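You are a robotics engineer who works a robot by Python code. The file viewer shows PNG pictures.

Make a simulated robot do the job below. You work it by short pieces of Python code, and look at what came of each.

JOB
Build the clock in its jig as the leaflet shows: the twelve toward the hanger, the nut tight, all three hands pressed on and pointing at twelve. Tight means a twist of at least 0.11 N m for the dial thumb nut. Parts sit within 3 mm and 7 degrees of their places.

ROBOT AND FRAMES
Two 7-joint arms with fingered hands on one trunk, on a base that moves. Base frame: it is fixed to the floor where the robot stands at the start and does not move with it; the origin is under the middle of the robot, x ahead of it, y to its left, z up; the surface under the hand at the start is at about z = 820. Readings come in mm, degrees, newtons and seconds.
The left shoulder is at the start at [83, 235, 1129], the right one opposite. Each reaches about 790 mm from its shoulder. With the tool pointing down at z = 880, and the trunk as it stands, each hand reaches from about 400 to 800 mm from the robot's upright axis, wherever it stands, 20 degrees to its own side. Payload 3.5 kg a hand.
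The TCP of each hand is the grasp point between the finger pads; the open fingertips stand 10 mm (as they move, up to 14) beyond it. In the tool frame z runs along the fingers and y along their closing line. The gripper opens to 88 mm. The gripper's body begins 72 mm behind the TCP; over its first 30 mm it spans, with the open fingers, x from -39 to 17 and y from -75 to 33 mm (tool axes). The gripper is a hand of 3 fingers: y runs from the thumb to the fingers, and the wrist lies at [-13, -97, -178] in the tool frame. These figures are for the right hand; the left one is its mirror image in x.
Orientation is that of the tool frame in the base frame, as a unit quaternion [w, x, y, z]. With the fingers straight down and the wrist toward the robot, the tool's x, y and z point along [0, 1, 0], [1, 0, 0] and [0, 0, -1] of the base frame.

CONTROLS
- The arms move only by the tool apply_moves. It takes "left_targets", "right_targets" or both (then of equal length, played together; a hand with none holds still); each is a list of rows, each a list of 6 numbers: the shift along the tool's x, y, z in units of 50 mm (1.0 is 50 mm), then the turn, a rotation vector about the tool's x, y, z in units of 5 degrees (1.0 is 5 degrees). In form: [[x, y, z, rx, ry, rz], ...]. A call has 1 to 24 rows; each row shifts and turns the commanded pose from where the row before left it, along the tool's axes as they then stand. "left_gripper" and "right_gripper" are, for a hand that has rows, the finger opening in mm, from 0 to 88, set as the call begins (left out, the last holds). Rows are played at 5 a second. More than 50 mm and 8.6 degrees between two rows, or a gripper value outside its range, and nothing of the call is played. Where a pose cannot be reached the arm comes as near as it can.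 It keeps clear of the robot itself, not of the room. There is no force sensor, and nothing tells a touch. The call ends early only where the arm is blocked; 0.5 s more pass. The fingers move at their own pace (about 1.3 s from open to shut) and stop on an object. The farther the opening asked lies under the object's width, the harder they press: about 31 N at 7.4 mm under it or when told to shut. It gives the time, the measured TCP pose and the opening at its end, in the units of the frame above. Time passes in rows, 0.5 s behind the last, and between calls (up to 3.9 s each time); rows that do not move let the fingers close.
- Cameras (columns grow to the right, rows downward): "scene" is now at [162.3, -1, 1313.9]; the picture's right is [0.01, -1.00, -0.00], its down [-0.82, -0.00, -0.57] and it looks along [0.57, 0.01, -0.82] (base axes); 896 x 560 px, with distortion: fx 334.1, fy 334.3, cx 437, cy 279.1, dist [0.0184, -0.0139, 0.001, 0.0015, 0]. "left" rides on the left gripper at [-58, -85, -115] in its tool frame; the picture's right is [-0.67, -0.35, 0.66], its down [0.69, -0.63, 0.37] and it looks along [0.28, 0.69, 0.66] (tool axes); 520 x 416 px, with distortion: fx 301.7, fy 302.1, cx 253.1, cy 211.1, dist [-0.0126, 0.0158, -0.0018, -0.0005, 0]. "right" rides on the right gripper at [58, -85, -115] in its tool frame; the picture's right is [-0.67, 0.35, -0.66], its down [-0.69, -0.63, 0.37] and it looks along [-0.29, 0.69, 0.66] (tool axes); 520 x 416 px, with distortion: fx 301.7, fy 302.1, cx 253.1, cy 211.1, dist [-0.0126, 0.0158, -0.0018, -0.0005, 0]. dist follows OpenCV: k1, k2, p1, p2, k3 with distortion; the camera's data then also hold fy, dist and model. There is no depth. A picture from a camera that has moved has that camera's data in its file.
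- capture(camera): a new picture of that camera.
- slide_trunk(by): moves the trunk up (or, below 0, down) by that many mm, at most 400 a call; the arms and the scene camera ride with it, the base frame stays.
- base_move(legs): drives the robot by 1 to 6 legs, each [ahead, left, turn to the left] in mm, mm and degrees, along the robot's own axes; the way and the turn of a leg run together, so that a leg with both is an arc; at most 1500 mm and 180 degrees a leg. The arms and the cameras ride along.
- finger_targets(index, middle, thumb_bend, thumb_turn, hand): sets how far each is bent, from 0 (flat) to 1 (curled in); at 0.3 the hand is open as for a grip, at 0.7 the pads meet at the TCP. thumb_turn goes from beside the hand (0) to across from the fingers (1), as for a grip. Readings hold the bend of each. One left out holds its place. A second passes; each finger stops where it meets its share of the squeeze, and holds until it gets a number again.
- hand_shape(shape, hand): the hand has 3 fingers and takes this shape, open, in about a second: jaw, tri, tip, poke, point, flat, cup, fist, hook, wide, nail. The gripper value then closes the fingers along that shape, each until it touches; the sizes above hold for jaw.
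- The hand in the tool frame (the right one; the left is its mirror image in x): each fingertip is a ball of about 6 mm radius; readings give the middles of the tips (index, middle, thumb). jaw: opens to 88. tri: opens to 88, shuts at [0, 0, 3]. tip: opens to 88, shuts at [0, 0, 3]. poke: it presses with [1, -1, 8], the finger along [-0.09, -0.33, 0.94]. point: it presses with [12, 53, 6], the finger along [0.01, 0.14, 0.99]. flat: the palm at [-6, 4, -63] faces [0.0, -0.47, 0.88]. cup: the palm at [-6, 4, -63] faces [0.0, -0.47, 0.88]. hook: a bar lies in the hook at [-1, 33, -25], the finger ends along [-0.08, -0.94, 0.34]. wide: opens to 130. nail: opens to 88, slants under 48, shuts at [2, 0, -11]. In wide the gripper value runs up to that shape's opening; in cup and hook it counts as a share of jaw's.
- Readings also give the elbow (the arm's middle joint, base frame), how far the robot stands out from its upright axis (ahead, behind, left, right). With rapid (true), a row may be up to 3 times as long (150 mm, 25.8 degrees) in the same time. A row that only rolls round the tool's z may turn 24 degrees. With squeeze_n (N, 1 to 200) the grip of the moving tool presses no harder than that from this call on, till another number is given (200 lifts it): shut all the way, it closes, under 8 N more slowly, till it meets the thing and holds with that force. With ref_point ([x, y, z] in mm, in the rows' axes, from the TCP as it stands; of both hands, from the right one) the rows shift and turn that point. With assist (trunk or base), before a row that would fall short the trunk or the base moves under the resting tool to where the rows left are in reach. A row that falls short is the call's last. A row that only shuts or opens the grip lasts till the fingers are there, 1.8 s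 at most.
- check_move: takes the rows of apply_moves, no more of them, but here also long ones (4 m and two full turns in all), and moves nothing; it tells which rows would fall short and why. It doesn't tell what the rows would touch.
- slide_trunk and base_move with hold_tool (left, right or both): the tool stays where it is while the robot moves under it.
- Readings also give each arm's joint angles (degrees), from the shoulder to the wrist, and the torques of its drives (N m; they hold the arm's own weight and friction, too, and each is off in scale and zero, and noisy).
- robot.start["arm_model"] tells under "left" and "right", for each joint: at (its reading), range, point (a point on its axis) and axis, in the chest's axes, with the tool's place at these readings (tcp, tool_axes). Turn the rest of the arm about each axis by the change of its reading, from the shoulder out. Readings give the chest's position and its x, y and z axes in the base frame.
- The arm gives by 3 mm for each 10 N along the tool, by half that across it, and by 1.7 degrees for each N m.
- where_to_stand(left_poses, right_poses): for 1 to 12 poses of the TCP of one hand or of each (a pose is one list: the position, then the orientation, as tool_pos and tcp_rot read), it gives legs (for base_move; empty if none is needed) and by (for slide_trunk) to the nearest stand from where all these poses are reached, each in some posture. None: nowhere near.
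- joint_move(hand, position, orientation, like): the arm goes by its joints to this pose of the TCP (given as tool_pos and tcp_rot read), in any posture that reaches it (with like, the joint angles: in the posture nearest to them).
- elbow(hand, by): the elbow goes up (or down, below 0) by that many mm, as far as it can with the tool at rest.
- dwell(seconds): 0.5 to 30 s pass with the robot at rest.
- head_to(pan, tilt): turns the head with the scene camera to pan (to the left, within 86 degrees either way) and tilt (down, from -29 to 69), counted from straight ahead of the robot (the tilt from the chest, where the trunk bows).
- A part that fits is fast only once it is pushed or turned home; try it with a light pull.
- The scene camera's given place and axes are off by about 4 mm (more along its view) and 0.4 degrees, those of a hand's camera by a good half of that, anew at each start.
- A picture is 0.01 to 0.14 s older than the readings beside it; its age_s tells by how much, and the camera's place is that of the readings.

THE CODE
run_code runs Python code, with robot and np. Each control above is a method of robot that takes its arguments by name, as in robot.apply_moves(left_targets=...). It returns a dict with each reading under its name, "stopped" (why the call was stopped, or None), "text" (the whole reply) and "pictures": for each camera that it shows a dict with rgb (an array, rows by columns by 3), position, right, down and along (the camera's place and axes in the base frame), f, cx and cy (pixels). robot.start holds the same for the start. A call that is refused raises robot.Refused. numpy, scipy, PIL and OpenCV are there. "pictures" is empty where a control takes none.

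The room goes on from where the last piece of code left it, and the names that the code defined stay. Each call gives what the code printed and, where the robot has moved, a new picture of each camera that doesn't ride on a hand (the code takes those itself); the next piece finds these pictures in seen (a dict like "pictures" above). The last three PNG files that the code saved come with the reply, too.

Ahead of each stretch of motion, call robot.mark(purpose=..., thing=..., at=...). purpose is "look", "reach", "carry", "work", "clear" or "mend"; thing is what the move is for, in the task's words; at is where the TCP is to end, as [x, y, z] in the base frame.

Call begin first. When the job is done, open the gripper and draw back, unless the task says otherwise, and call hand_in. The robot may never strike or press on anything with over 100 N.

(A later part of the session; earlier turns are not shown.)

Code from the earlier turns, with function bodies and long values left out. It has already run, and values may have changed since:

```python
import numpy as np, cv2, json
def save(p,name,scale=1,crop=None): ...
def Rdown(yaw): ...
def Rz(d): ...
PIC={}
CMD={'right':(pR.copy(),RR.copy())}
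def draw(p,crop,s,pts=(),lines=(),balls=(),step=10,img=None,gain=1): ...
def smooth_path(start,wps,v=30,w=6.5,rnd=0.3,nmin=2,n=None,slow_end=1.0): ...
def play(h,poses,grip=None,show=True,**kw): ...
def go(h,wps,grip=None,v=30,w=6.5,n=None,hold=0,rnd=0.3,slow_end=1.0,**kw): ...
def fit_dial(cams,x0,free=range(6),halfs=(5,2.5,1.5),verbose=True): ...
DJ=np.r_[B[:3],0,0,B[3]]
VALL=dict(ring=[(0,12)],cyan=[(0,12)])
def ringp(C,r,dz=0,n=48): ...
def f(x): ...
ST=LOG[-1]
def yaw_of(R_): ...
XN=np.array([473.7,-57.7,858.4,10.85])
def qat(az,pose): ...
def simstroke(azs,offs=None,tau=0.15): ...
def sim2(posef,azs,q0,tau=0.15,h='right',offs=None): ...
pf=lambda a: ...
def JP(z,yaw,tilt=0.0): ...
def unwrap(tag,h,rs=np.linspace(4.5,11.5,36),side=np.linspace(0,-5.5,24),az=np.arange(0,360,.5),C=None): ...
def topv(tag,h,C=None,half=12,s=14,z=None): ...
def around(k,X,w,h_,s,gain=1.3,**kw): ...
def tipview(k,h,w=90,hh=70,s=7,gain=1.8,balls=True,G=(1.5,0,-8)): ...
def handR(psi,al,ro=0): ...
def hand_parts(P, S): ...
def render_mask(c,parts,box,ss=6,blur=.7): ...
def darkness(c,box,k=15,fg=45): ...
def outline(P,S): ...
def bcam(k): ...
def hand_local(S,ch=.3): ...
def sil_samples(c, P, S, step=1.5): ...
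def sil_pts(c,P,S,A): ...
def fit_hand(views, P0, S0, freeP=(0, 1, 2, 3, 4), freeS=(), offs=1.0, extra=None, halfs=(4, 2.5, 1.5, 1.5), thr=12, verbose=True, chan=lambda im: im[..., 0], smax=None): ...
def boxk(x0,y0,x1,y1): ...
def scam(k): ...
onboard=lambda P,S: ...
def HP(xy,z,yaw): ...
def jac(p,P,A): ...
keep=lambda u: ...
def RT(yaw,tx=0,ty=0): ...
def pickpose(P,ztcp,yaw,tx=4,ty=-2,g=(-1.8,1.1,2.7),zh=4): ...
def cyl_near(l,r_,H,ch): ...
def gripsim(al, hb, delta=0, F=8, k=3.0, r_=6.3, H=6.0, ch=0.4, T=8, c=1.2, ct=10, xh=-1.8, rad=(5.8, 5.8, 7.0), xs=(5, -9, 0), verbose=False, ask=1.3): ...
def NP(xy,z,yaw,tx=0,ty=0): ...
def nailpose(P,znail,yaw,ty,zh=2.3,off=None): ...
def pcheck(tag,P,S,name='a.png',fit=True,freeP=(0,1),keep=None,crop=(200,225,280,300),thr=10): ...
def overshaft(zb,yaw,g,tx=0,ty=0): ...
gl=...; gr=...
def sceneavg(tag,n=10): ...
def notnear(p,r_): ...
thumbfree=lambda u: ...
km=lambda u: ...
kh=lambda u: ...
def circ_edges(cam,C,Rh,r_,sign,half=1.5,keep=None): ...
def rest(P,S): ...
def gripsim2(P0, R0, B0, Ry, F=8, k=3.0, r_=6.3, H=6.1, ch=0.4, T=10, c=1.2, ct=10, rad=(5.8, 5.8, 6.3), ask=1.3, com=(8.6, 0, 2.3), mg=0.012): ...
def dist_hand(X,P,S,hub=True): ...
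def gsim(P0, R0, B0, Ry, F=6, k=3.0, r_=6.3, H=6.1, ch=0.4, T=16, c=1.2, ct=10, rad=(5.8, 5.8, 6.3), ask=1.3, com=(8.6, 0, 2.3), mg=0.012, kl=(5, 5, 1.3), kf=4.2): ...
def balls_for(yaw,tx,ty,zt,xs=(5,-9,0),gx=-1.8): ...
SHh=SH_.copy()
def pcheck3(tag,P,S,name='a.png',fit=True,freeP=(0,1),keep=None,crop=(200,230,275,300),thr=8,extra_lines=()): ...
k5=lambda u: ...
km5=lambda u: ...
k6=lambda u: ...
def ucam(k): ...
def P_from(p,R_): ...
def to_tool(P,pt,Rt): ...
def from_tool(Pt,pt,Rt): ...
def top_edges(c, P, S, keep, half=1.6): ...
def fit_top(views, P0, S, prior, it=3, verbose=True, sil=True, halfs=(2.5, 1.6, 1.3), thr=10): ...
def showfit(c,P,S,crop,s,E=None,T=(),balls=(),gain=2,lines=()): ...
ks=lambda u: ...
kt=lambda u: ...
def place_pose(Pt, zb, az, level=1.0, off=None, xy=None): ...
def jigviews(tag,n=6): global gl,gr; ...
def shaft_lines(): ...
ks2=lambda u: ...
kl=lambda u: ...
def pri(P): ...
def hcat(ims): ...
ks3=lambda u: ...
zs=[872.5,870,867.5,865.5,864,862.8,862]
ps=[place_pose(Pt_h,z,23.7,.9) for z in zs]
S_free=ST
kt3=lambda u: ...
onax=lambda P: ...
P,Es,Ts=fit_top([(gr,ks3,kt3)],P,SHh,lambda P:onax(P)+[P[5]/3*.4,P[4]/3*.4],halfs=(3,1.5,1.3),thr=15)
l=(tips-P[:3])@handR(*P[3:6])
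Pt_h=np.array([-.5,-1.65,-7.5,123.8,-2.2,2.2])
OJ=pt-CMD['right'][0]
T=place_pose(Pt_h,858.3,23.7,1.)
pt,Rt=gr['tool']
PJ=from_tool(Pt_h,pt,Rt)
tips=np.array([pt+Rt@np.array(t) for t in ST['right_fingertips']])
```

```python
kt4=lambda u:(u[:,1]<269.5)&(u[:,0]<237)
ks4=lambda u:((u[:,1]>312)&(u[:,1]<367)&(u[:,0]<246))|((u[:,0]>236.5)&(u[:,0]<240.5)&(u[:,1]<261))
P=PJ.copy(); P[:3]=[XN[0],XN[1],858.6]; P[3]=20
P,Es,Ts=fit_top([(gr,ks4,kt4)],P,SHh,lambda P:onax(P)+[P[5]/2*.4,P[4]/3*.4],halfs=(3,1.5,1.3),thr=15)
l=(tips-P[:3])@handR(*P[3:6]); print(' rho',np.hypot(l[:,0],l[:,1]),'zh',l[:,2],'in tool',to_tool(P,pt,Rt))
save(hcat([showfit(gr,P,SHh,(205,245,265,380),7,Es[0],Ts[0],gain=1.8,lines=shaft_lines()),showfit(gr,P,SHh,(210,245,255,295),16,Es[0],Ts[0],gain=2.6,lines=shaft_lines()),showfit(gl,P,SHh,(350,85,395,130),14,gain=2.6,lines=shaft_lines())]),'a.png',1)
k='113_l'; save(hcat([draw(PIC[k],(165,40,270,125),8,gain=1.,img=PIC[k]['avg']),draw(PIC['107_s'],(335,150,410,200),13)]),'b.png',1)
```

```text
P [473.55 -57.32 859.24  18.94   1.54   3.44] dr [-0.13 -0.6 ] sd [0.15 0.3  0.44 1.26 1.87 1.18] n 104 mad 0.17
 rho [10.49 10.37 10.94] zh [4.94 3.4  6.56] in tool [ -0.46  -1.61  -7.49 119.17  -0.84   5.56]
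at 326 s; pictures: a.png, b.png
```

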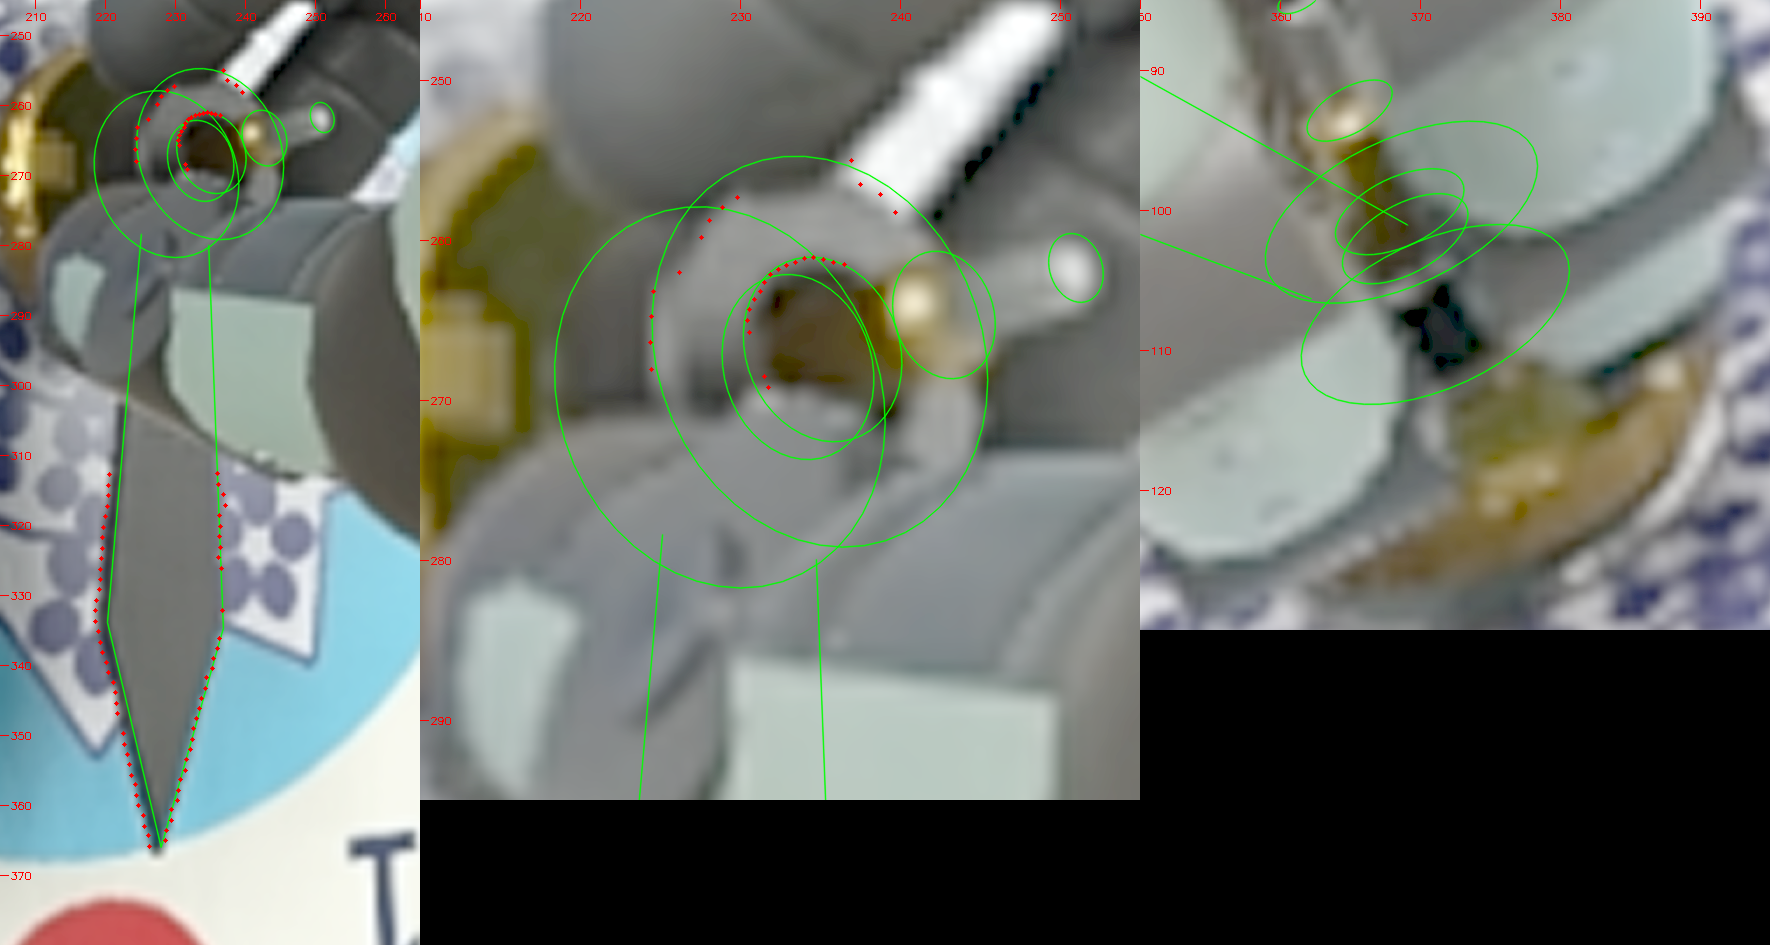

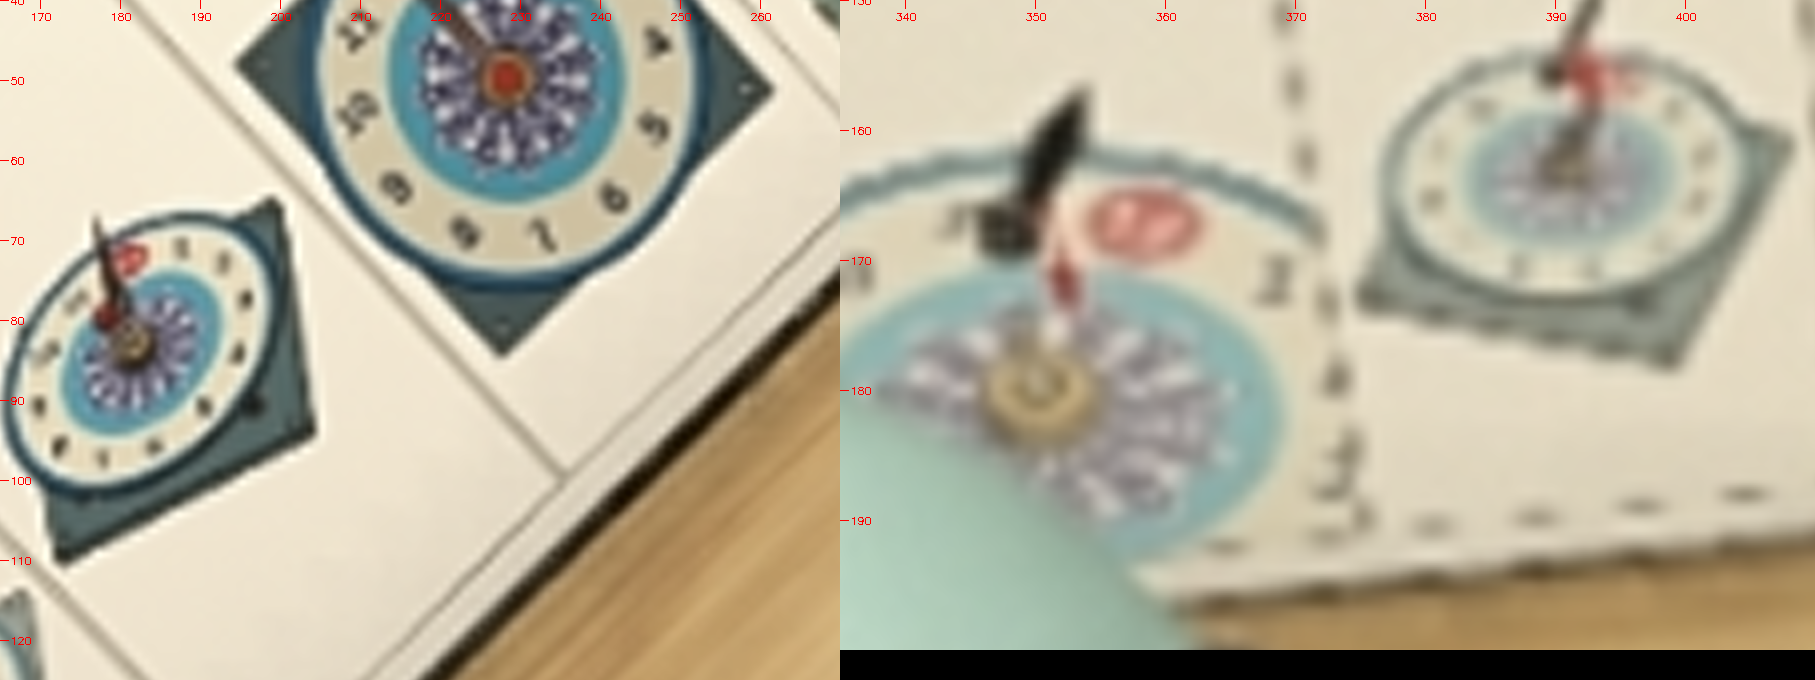

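```python
p0,R0=CMD['right']; ax=np.r_[XN[:2],0]-np.r_[OJ[:2],0]
def spin(p,R_,d,dz=0): Q=Rz(d); return (ax+Q@(p-ax)+[0,0,dz],Q@R_)
robot.mark(purpose='work',thing='hour hand',at=[float(a) for a in p0+OJ])
play('right',[spin(p0,R0,3,.5)],show=False)
p0,R0=CMD['right']
GT3=np.array([.3,-1.3,2.6])   # middle of the three pads when nearly shut
def TRI(z,yaw,g=GT3,off=None): R_=Rdown(yaw); return (np.r_[XN[:2],z]-R_@g-(OJ if off is None else off),R_)
T=TRI(874.5,115,off=np.array([-1.8,-2.3,-2.2]))
robot.mark(purpose='reach',thing='hour hand',at=[float(a) for a in T[0]+OJ])
ps=[(p0,R0)]*2+[(p0+[0,0,1.5],R0),spin(p0,R0,-1,5)]; ps+=smooth_path(ps[-1],[TRI(875.5,160),T],w=7.5,n=9)
play('right',ps,grip=20,rapid=True)
jigviews('125'); pt,Rt=gr['tool']; PJ=np.r_[XN[:2],858.5,23.7,0,0]
save(hcat([showfit(gl,PJ,SHh,(320,65,400,140),11,gain=1.9,lines=shaft_lines()),showfit(gr,PJ,SHh,(195,235,295,335),9,gain=1.8,lines=shaft_lines())]),'a.png',1)
```

```text
t 330.1 right tcp [472.2 -54.1 877.7] err [-2.98 -0.21 -1.6 ] rot err [ 0.    0.   -0.04] w 21.0 
   tips [[7.9, 14.3, 3.3], [-6.7, 15.8, 2.8], [-0.6, -16.2, 1.3]] bend [0.62, 0.61, 0.6, 1.0] 
   q [59.4, 54.1, -41.0, 90.9, 130.8, -94.7, -31.3] tq [13.25, 6.16, 5.56, 1.36, 0.35, 0.18, 0.02] elbow [338.0, -358.3, 1026.5]
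dial L [473.47 -54.76 847.17  -0.07  -0.06  22.32] R [472.55 -55.96 849.44  -0.02   0.14  23.65] off [-2.19 -2.05 -2.53]
at 330 s; pictures: scene, a.png
```

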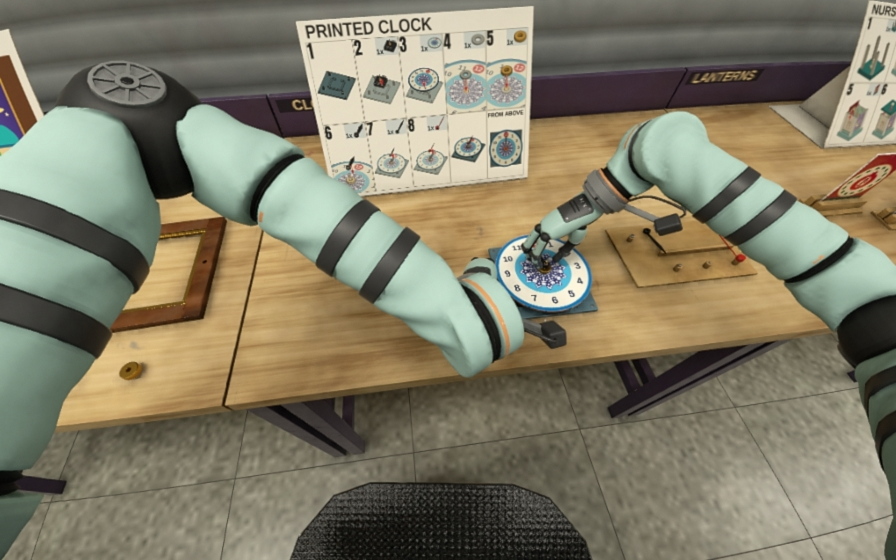

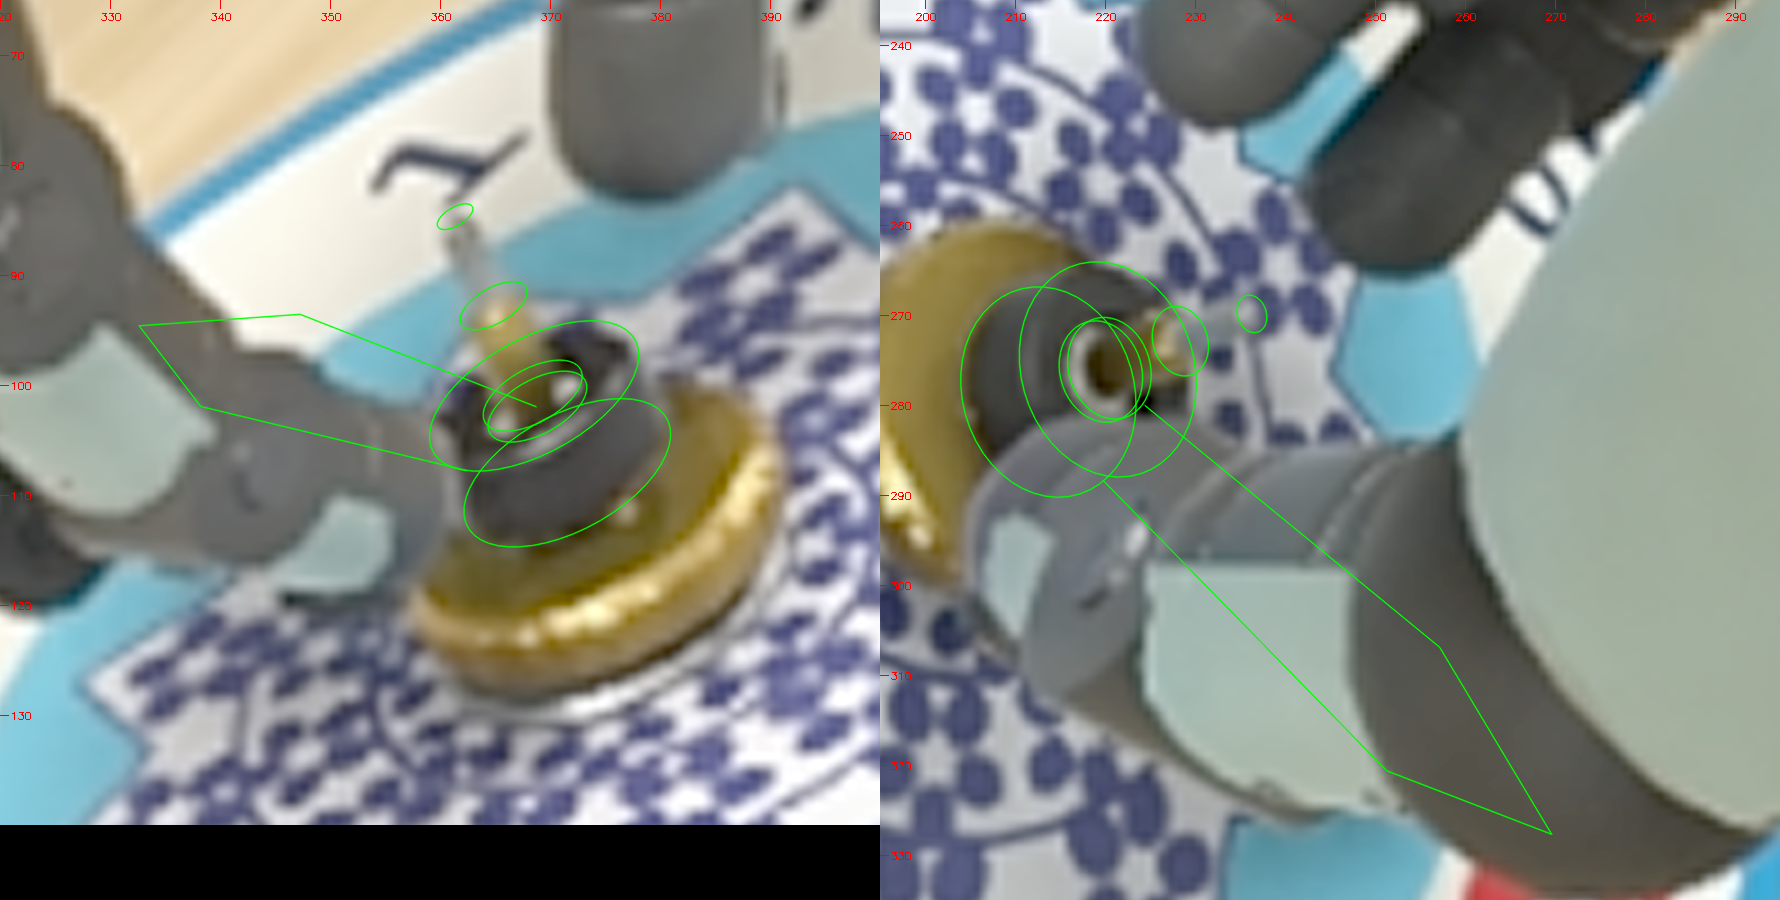

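```python
cs=sceneavg('125',14)
def regscene(cs):
    D=fit_dial([(cs,VALL)],np.r_[DJ[:3]+[2,-2,0],0,0,DJ[5]],free=(0,1),halfs=(4,2.5,1.5),verbose=False); o=dict(cs); o['position']=cs['position']+DJ[:3]-D[:3]; print(D); return o
gs=regscene(cs)
save(hcat([draw(gs,(520,232,570,285),17,gain=1.5,img=cs['avg']),draw(gs,(520,232,570,285),17,gain=1.5,img=cs['avg'],lines=outline(PJ,SHh)+[ringp(XN,11)])]),'a.png',1)
```

```text
[476.55 -60.72 847.77   0.     0.    23.6 ]
at 330 s; pictures: a.png
```

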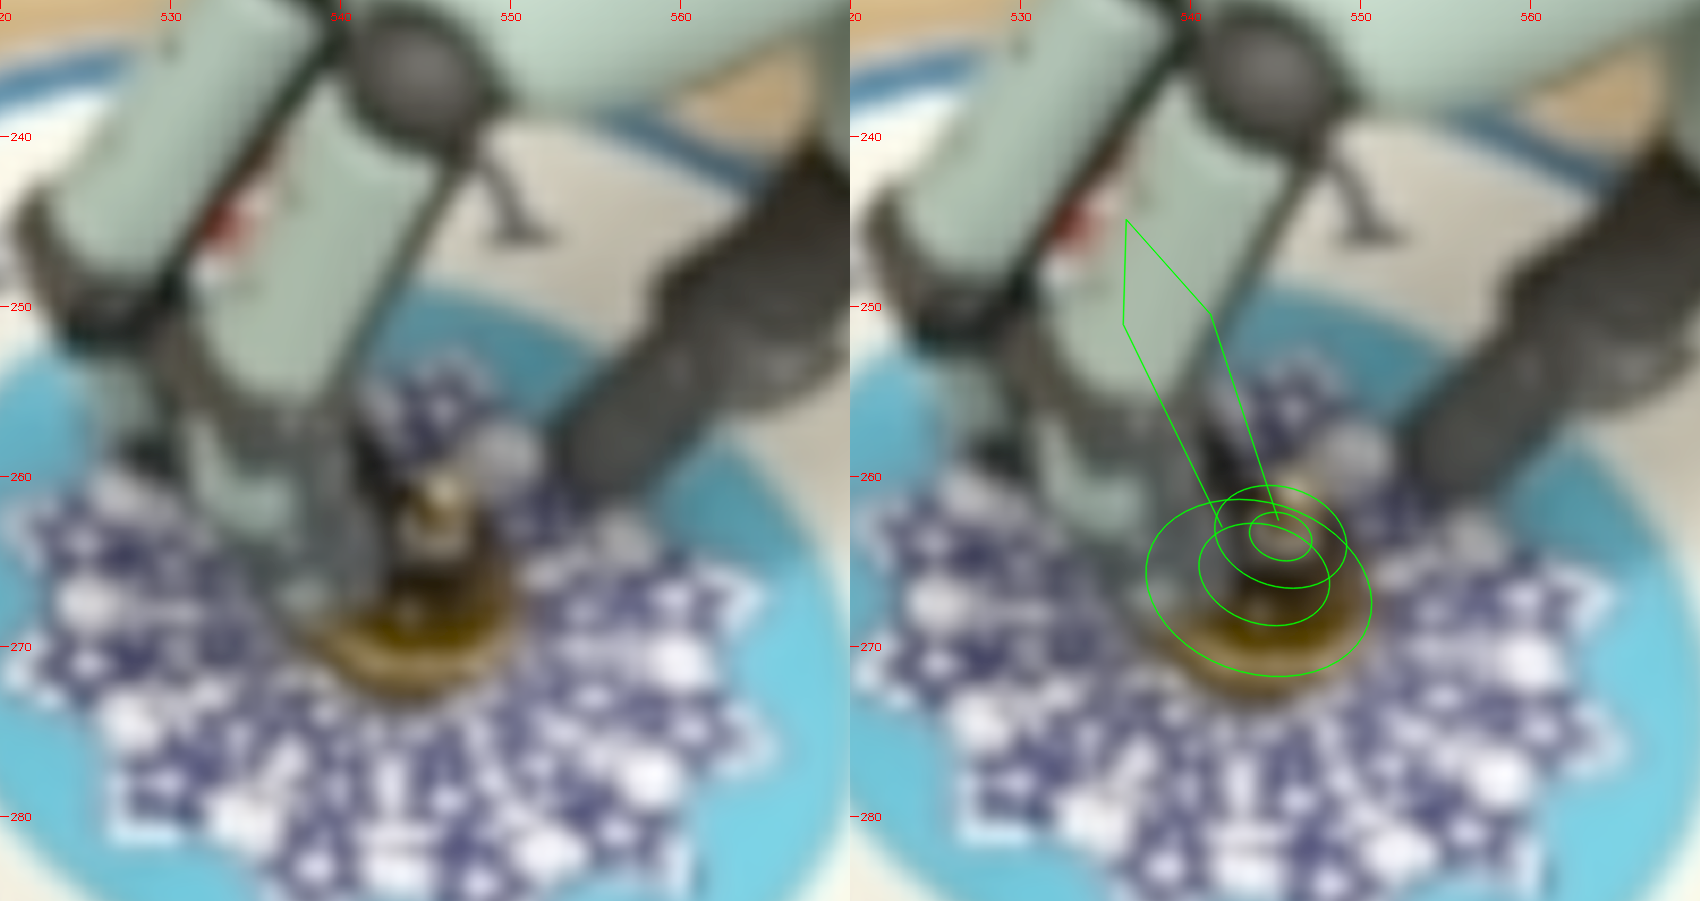

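```python
GT3=np.array([.3,1.0,2.6]); OJ=np.array([-1.8,-2.1,-2.3])
T=TRI(870.0,147)
robot.mark(purpose='reach',thing='hour hand',at=[float(a) for a in T[0]+OJ])
ps=[TRI(z,y) for z,y in zip([875,875,874.5,873.5,872,870.8,870],[119,126,133,140,145,147,147])]
play('right',ps,grip=2,squeeze_n=12)
S_free=ST
jigviews('126'); pt,Rt=gr['tool']; tips=np.array([pt+Rt@np.array(t) for t in ST['right_fingertips']]); print('tips',tips[:,2],np.linalg.norm(tips[:,:2]-XN[:2],axis=1),'axis in tool',Rt.T@(np.r_[XN[:2],870]-pt))
save(hcat([showfit(gl,PJ,SHh,(320,65,400,140),11,gain=1.9,lines=shaft_lines()),showfit(gr,PJ,SHh,(195,235,295,375),7,gain=1.8,lines=shaft_lines())]),'a.png',1)
```

```text
t 331.9 right tcp [473.2 -55.6 873.3] err [-1.33 -1.16 -1.6 ] rot err [-0.05 -0.16 -0.03] w 3.1 
   tips [[7.3, 5.3, 2.5], [-8.1, 4.7, 2.6], [0.5, -6.2, 1.8]] bend [0.7, 0.71, 0.69, 1.0] 
   q [67.8, 47.0, -47.5, 76.9, 148.1, -119.6, -49.5] tq [14.18, 4.88, 5.22, 1.75, 0.57, 0.26, 0.04] elbow [360.7, -309.6, 1036.7]
dial L [472.19 -54.13 847.31  -0.69  -0.32  23.59] R [472.08 -54.52 848.77  -0.5   -0.23  23.59] off [ 0.16 -3.68 -2.51]
tips [869.88 869.82 870.57] [8.33 8.87 7.41] axis in tool [0.05 1.2  2.39]
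at 332 s; pictures: scene, a.png
```

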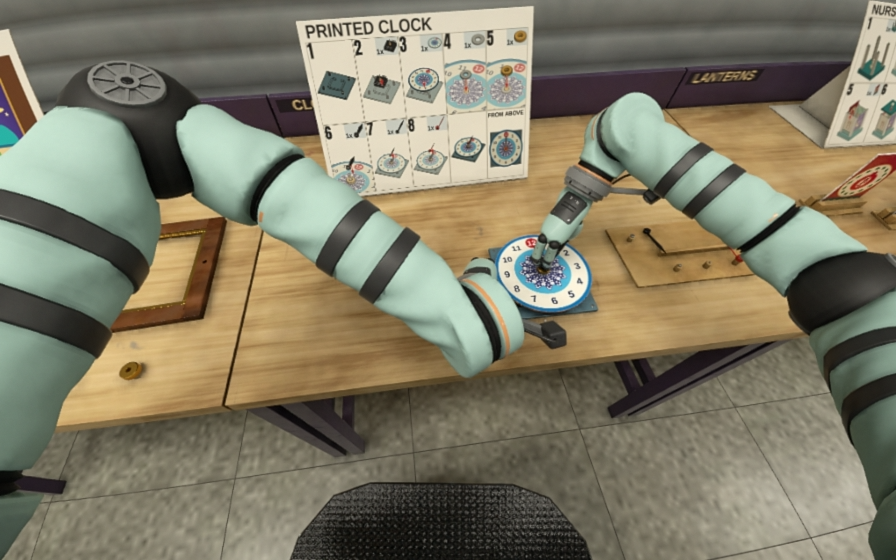

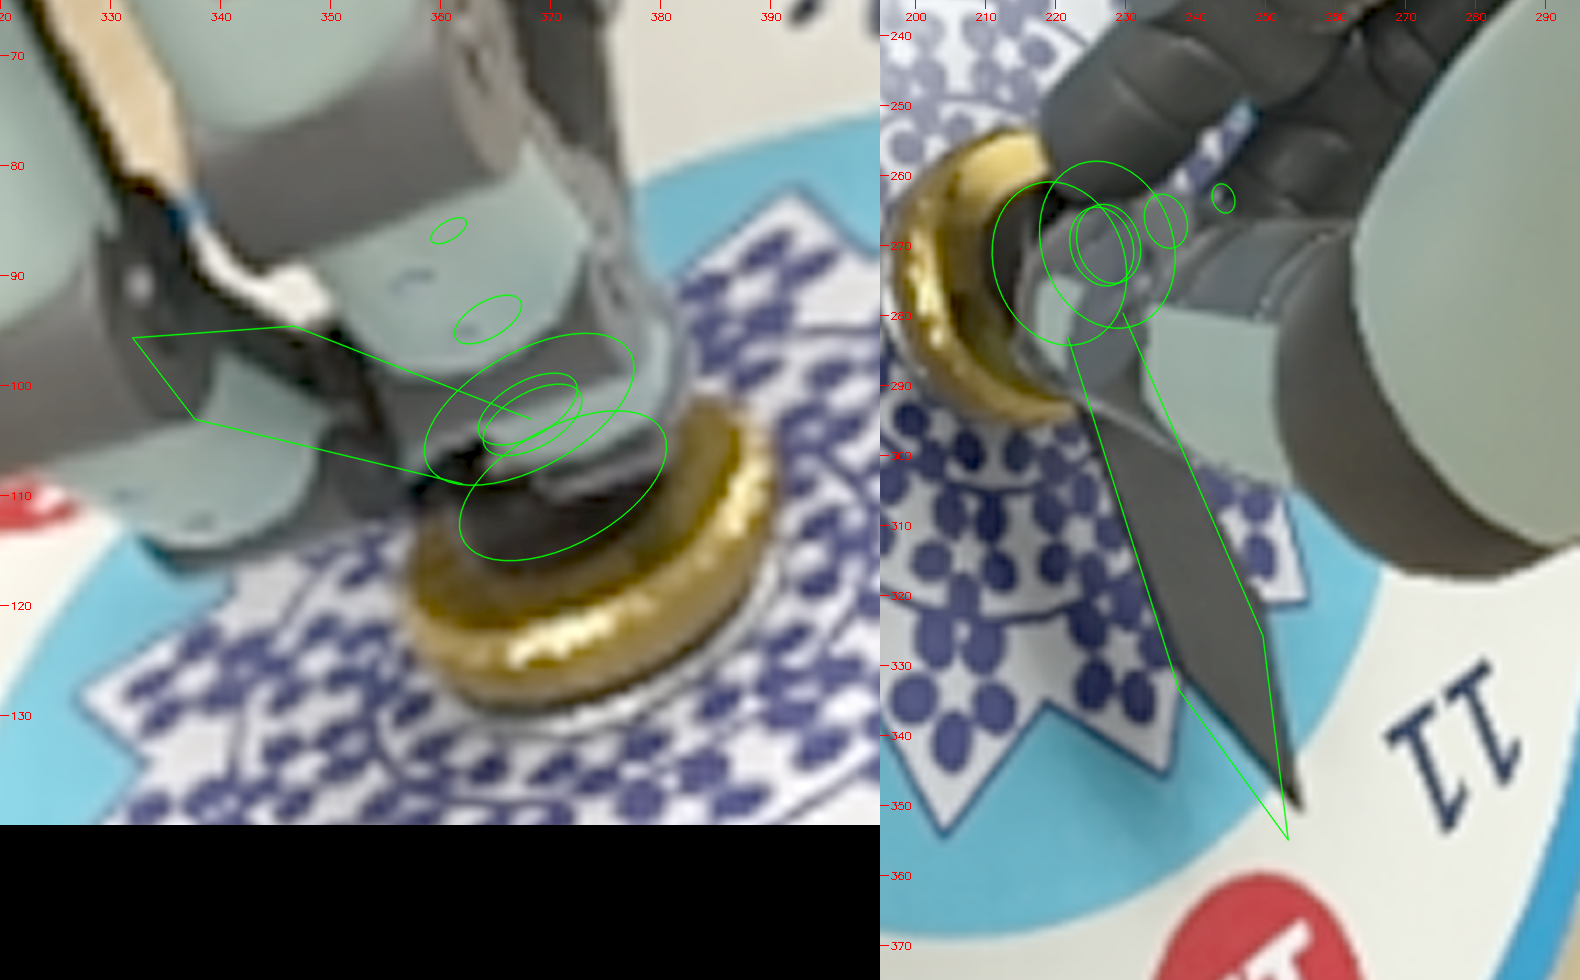

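```python
ks5=lambda u:((u[:,1]>303)&(u[:,0]>222))|((u[:,0]<215)&(u[:,1]>264)&(u[:,1]<280))
kl5=lambda u:(u[:,1]>109.5)&(u[:,0]>362)
P,Es,Ts=fit_top([(gr,ks5,None),(gl,kl5,None)],np.r_[XN[:2],858.5,26,-1,0],SHh,lambda P:onax(P)+[P[5]/2*.4,P[4]/4*.4],halfs=(3,1.5,1.3),thr=10)
save(hcat([showfit(gl,P,SHh,(345,85,395,135),12,Es[1],gain=2.2),showfit(gr,P,SHh,(200,250,275,365),7,Es[0],gain=1.8)]),'b.png',1)
OJ=np.array([-1.4,-2.4,-2.5]); T=TRI(868.6,147)
robot.mark(purpose='work',thing='hour hand',at=[float(a) for a in T[0]+OJ])
play('right',[TRI(870,147),TRI(869.3,147),T],grip=5.3)
jigviews('127'); pt,Rt=gr['tool']; tips=np.array([pt+Rt@np.array(t) for t in ST['right_fingertips']]); print('tips',tips[:,2],np.linalg.norm(tips[:,:2]-XN[:2],axis=1),'axis in tool',Rt.T@(np.r_[XN[:2],870]-pt),np.array(ST['right_joint torques'])-S_free['right_joint torques'])
P,Es,Ts=fit_top([(gr,ks5,None),(gl,kl5,None)],P,SHh,lambda P:onax(P)+[P[5]/2*.4,P[4]/4*.4],halfs=(3,1.5,1.3),thr=10)
save(hcat([showfit(gl,P,SHh,(345,85,395,135),12,Es[1],gain=2.2),showfit(gr,P,SHh,(200,250,275,365),7,Es[0],gain=1.8)]),'a.png',1)
```

```text
P [473.34 -57.59 856.82  29.3   -1.03   1.08] dr [0. 0.] sd [0.14 0.12 0.12 0.44 0.44 1.12] n 94 mad 0.12
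t 333.1 right tcp [472.6 -56.5 871.4] err [-1.53 -2.36 -2.3 ] rot err [-0.05 -0.16 -0.13] w 4.3 
   tips [[6.7, 7.9, 2.9], [-7.3, 9.3, 3.0], [-0.3, -10.4, 2.5]] bend [0.68, 0.68, 0.68, 1.0] 
   q [67.6, 47.0, -47.4, 77.1, 147.8, -119.4, -49.5] tq [15.16, 5.64, 4.97, 1.21, 0.3, 0.17, 0.03] elbow [363.3, -311.5, 1034.7]
dial L [472.17 -54.32 847.09  -0.09  -0.06  23.71] R [472.38 -56.08 847.63   0.04   0.03  23.55] off [-0.9  -3.13 -2.08]
tips [868.7  868.59 869.15] [10.75 12.18  9.93] axis in tool [-0.04 -0.48  1.62] [ 0.98  0.76 -0.25 -0.54 -0.27 -0.09 -0.01]
P [473.65 -57.59 856.53  29.93  -0.88   0.84] dr [0. 0.] sd [0.13 0.11 0.14 0.45 0.47 1.08] n 93 mad 0.12
at 333 s; pictures: scene, b.png, a.png
```

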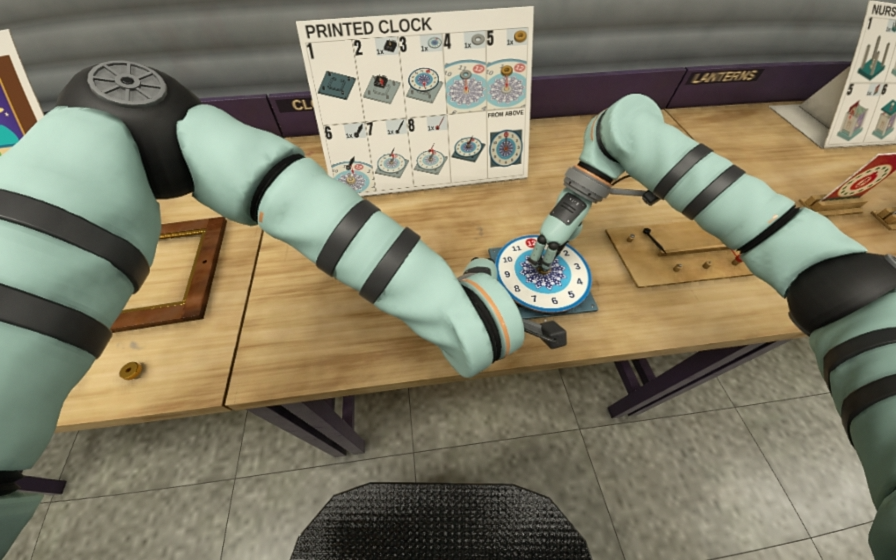

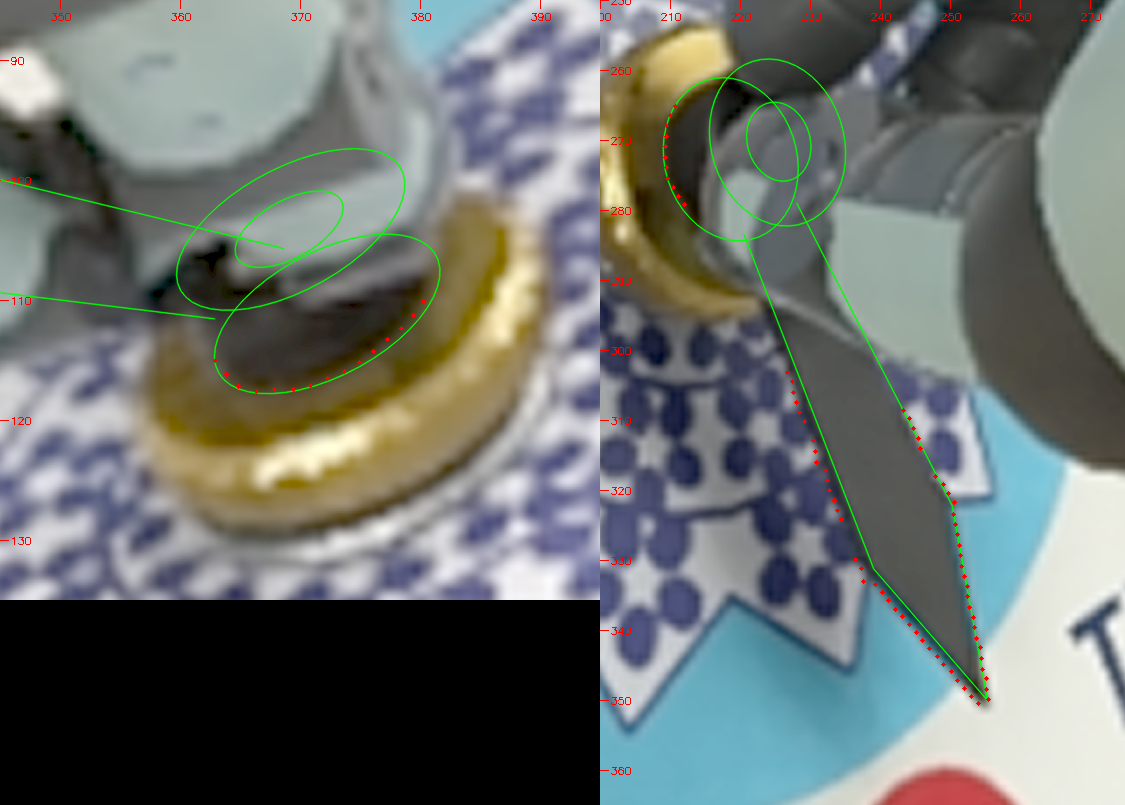

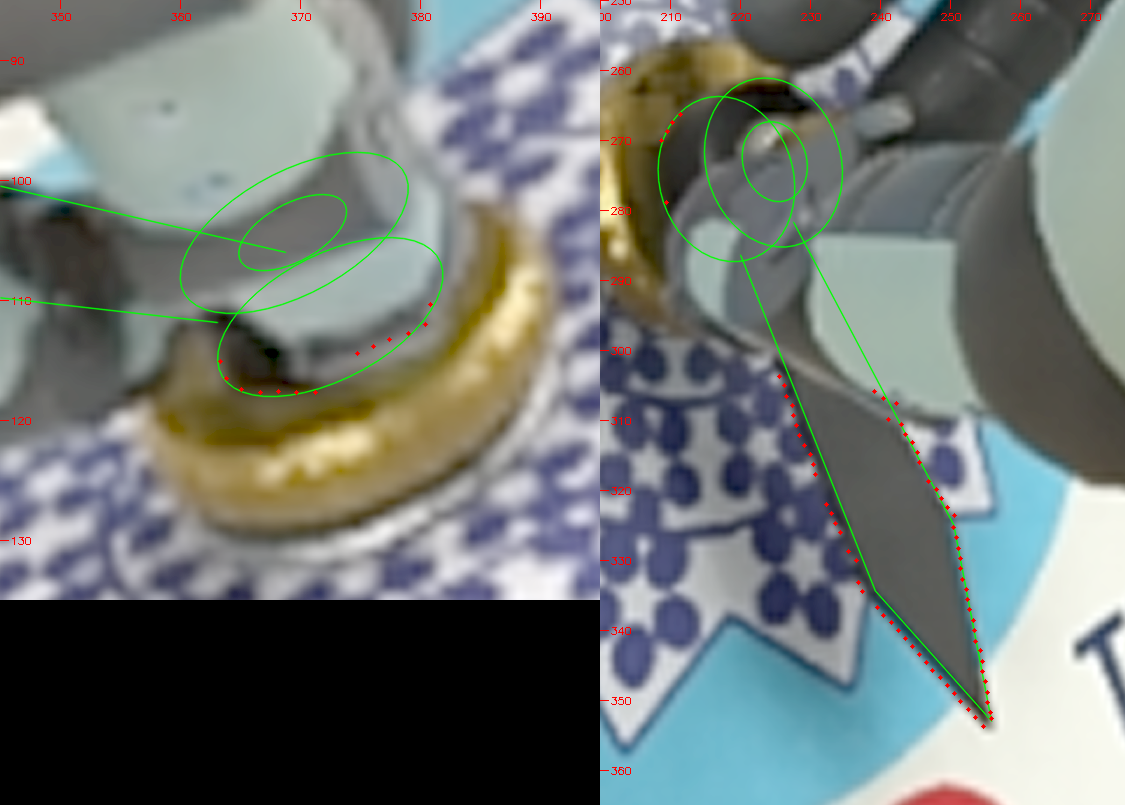

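```python
OJ=pt-CMD['right'][0]; GT3=np.array([0,.4,2.8]); P_before=P.copy()
ps=[TRI(867.3,147),TRI(865.8,147),TRI(864.8,147),TRI(864.6,144.5),TRI(864.6,142),TRI(864.6,140.5)]
robot.mark(purpose='work',thing='hour hand',at=[float(a) for a in ps[-1][0]+OJ])
play('right',ps)
def tipsinfo():
    global pt,Rt,tips
    pt,Rt=gr['tool']; tips=np.array([pt+Rt@np.array(t) for t in ST['right_fingertips']]); print('tips',tips[:,2],np.linalg.norm(tips[:,:2]-XN[:2],axis=1),'axis in tool',Rt.T@(np.r_[XN[:2],tips[:,2].mean()]-pt),'dtq',np.array(ST['right_joint torques'])-S_free['right_joint torques'])
jigviews('128'); tipsinfo()
ks6=lambda u:((u[:,1]>318)&(u[:,0]>222))
P,Es,Ts=fit_top([(gr,ks6,None)],np.r_[XN[:2],856.6,26.5,-.5,0],SHh,lambda P:onax(P)+[P[5]/1*.4,P[4]/2*.4,(P[2]-856.6)/.3*.4],halfs=(6,3,1.5,1.3),thr=10)
save(hcat([showfit(gl,P,SHh,(335,80,395,135),12,gain=2.2),showfit(gr,P,SHh,(200,245,290,365),7,Es[0],gain=1.8)]),'a.png',1)
```

```text
t 334.7 right tcp [472.3 -56.2 868.7] err [-1.45 -2.89 -0.58] rot err [0.   0.   0.07] w 5.3 
   tips [[6.7, 7.9, 2.9], [-7.3, 9.3, 3.0], [-0.7, -9.8, 3.3]] bend [0.67, 0.68, 0.68, 1.0] 
   q [65.5, 48.1, -45.9, 79.5, 144.2, -114.2, -46.9] tq [12.6, 4.6, 4.51, 1.76, 0.55, 0.39, 0.01] elbow [358.6, -321.0, 1032.9]
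dial L [472.21 -54.29 847.03  -0.11  -0.14  23.57] R [472.51 -55.04 848.23   0.01   0.04  23.61] off [-0.41 -3.62 -1.01]
tips [865.36 865.27 864.98] [10.68 12.45  9.24] axis in tool [ 0.23 -0.6   3.07] dtq [-1.58 -0.28 -0.71  0.01 -0.02  0.13 -0.03]
P [473.54 -57.43 856.67  29.84  -0.44   0.4 ] dr [0. 0.] sd [0.29 0.26 0.28 0.75 0.88 0.97] n 50 mad 0.09
at 335 s; pictures: scene, a.png
```

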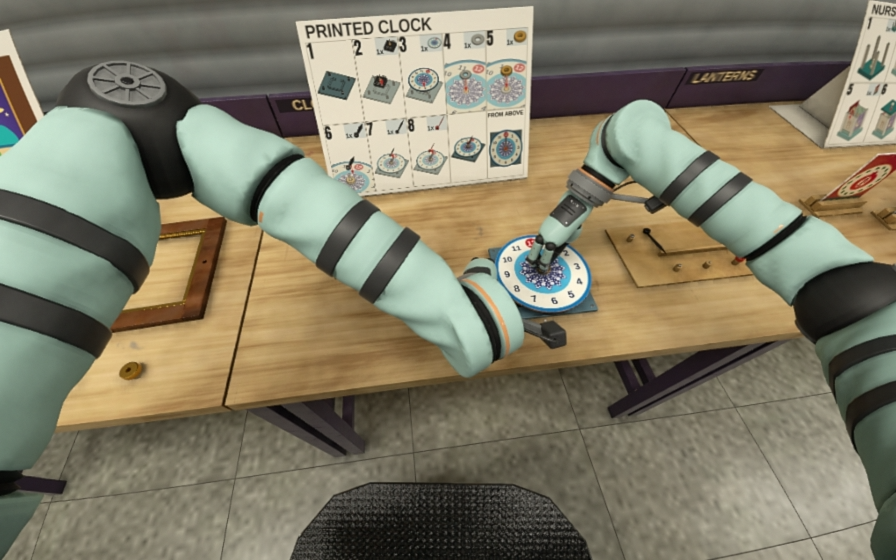

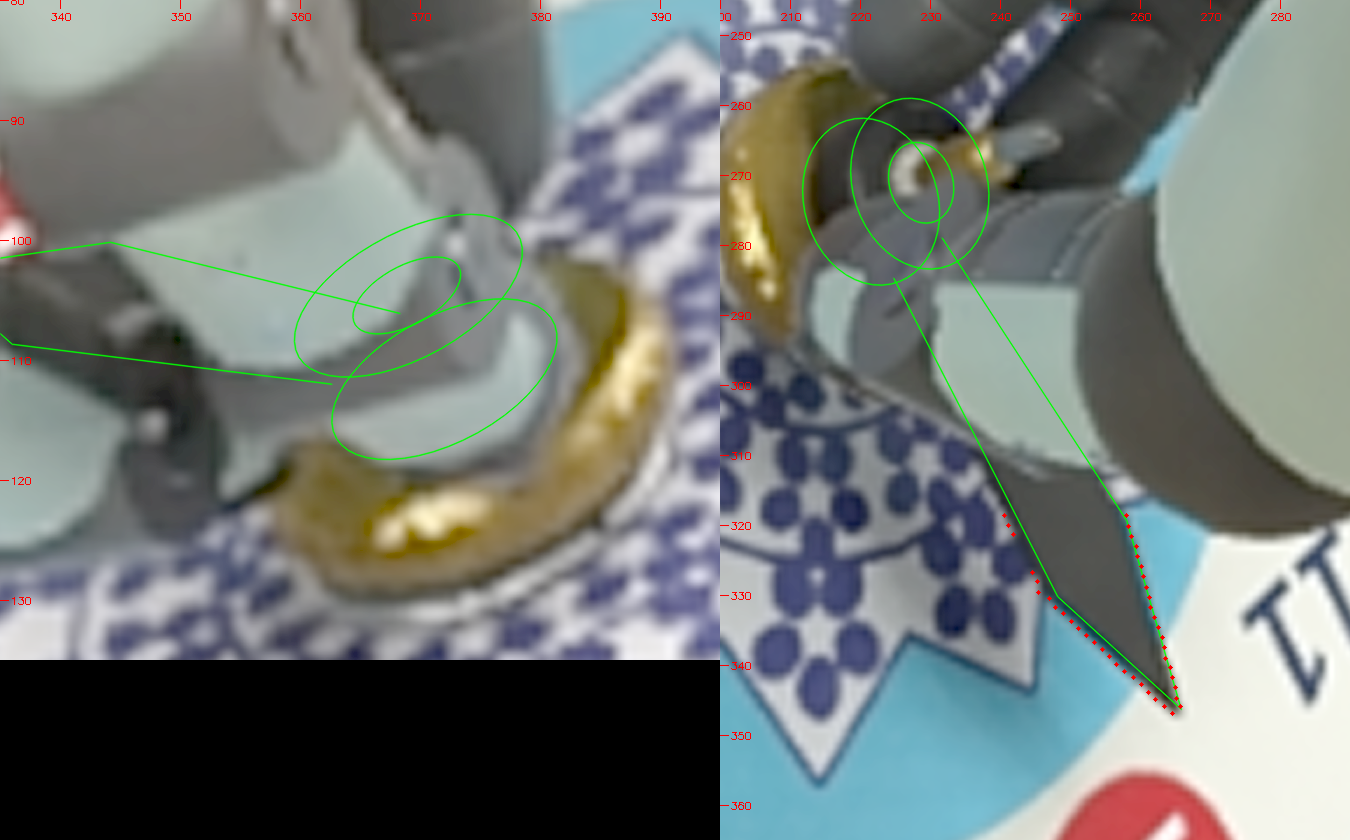

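```python
OJ=np.array([-.8,-2.9,-2.3]); GW=np.array([.3,0,3.2])
ys=[140.5,139,134,126.5,118,109.5,101,92.5,84.5,77.5,72.5,70]; zs=[866,867,867,866.5,865,863,861,859.5,858.5,858,857.8,857.7]
ps=[TRI(z,y,GW) for z,y in zip(zs,ys)]
robot.mark(purpose='mend',thing='hour hand',at=[float(a) for a in ps[-1][0]+OJ])
play('right',ps,grip=45,rapid=True); S_free=ST
jigviews('129'); tipsinfo()
def hour_fit(P,keepl,keepr,name='a.png',S=None,cl=(315,75,395,135),cr=(200,215,300,300),pri=None,halfs=(3,1.5,1.3)):
    S=SHh if S is None else S
    V=[(g,k,None) for g,k in((gl,keepl),(gr,keepr)) if k is not None]
    P,Es,Ts=fit_top(V,P,S,pri or (lambda P:onax(P)+[P[5]/1.5*.4,P[4]/2*.4]),halfs=halfs,thr=10); Es=Es if len(V)==2 else ([Es[0],None] if keepl is not None else [None,Es[0]])
    save(hcat([showfit(gl,P,S,cl,11,Es[0],gain=1.9),showfit(gr,P,S,cr,9,Es[1],gain=1.8)]),name,1); return P
save(hcat([showfit(gl,P,SHh,(315,75,395,135),11,gain=1.9,balls=[(tips[1],5.8)]),showfit(gr,P,SHh,(200,205,300,300),9,gain=1.8,balls=[(tips[1],5.8)])]),'a.png',1)
l=(tips-P[:3])@handR(*P[3:6]); print(l)
```

```text
t 337.4 right tcp [473.  -55.2 859.6] err [-1.74 -0.5  -3.6 ] rot err [ 0.04  0.23 -0.15] w 44.6 
   tips [[6.2, 27.8, 2.7], [-5.8, 28.2, 3.6], [-0.4, -29.8, 2.3]] bend [0.5, 0.5, 0.5, 1.0] 
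   q [50.8, 61.5, -41.4, 110.1, 93.4, -68.9, 15.3] tq [10.89, 6.9, 5.83, 1.57, 0.09, 0.31, 0.0] elbow [309.4, -403.3, 1021.9]
dial L [472.18 -54.31 847.08  -0.09  -0.1   23.6 ] R [472.15 -55.25 848.05   0.04   0.05  21.03] off [-0.58 -2.02 -2.21]
tips [858.32 857.38 858.68] [29.32 29.71 28.91] axis in tool [ 0.19 -0.9   2.86] dtq [0. 0. 0. 0. 0. 0. 0.]
[[ 18.1   23.01   1.62]
 [ 26.16  14.1    0.81]
 [-21.63 -19.22   1.97]]
at 337 s; pictures: scene, a.png
```

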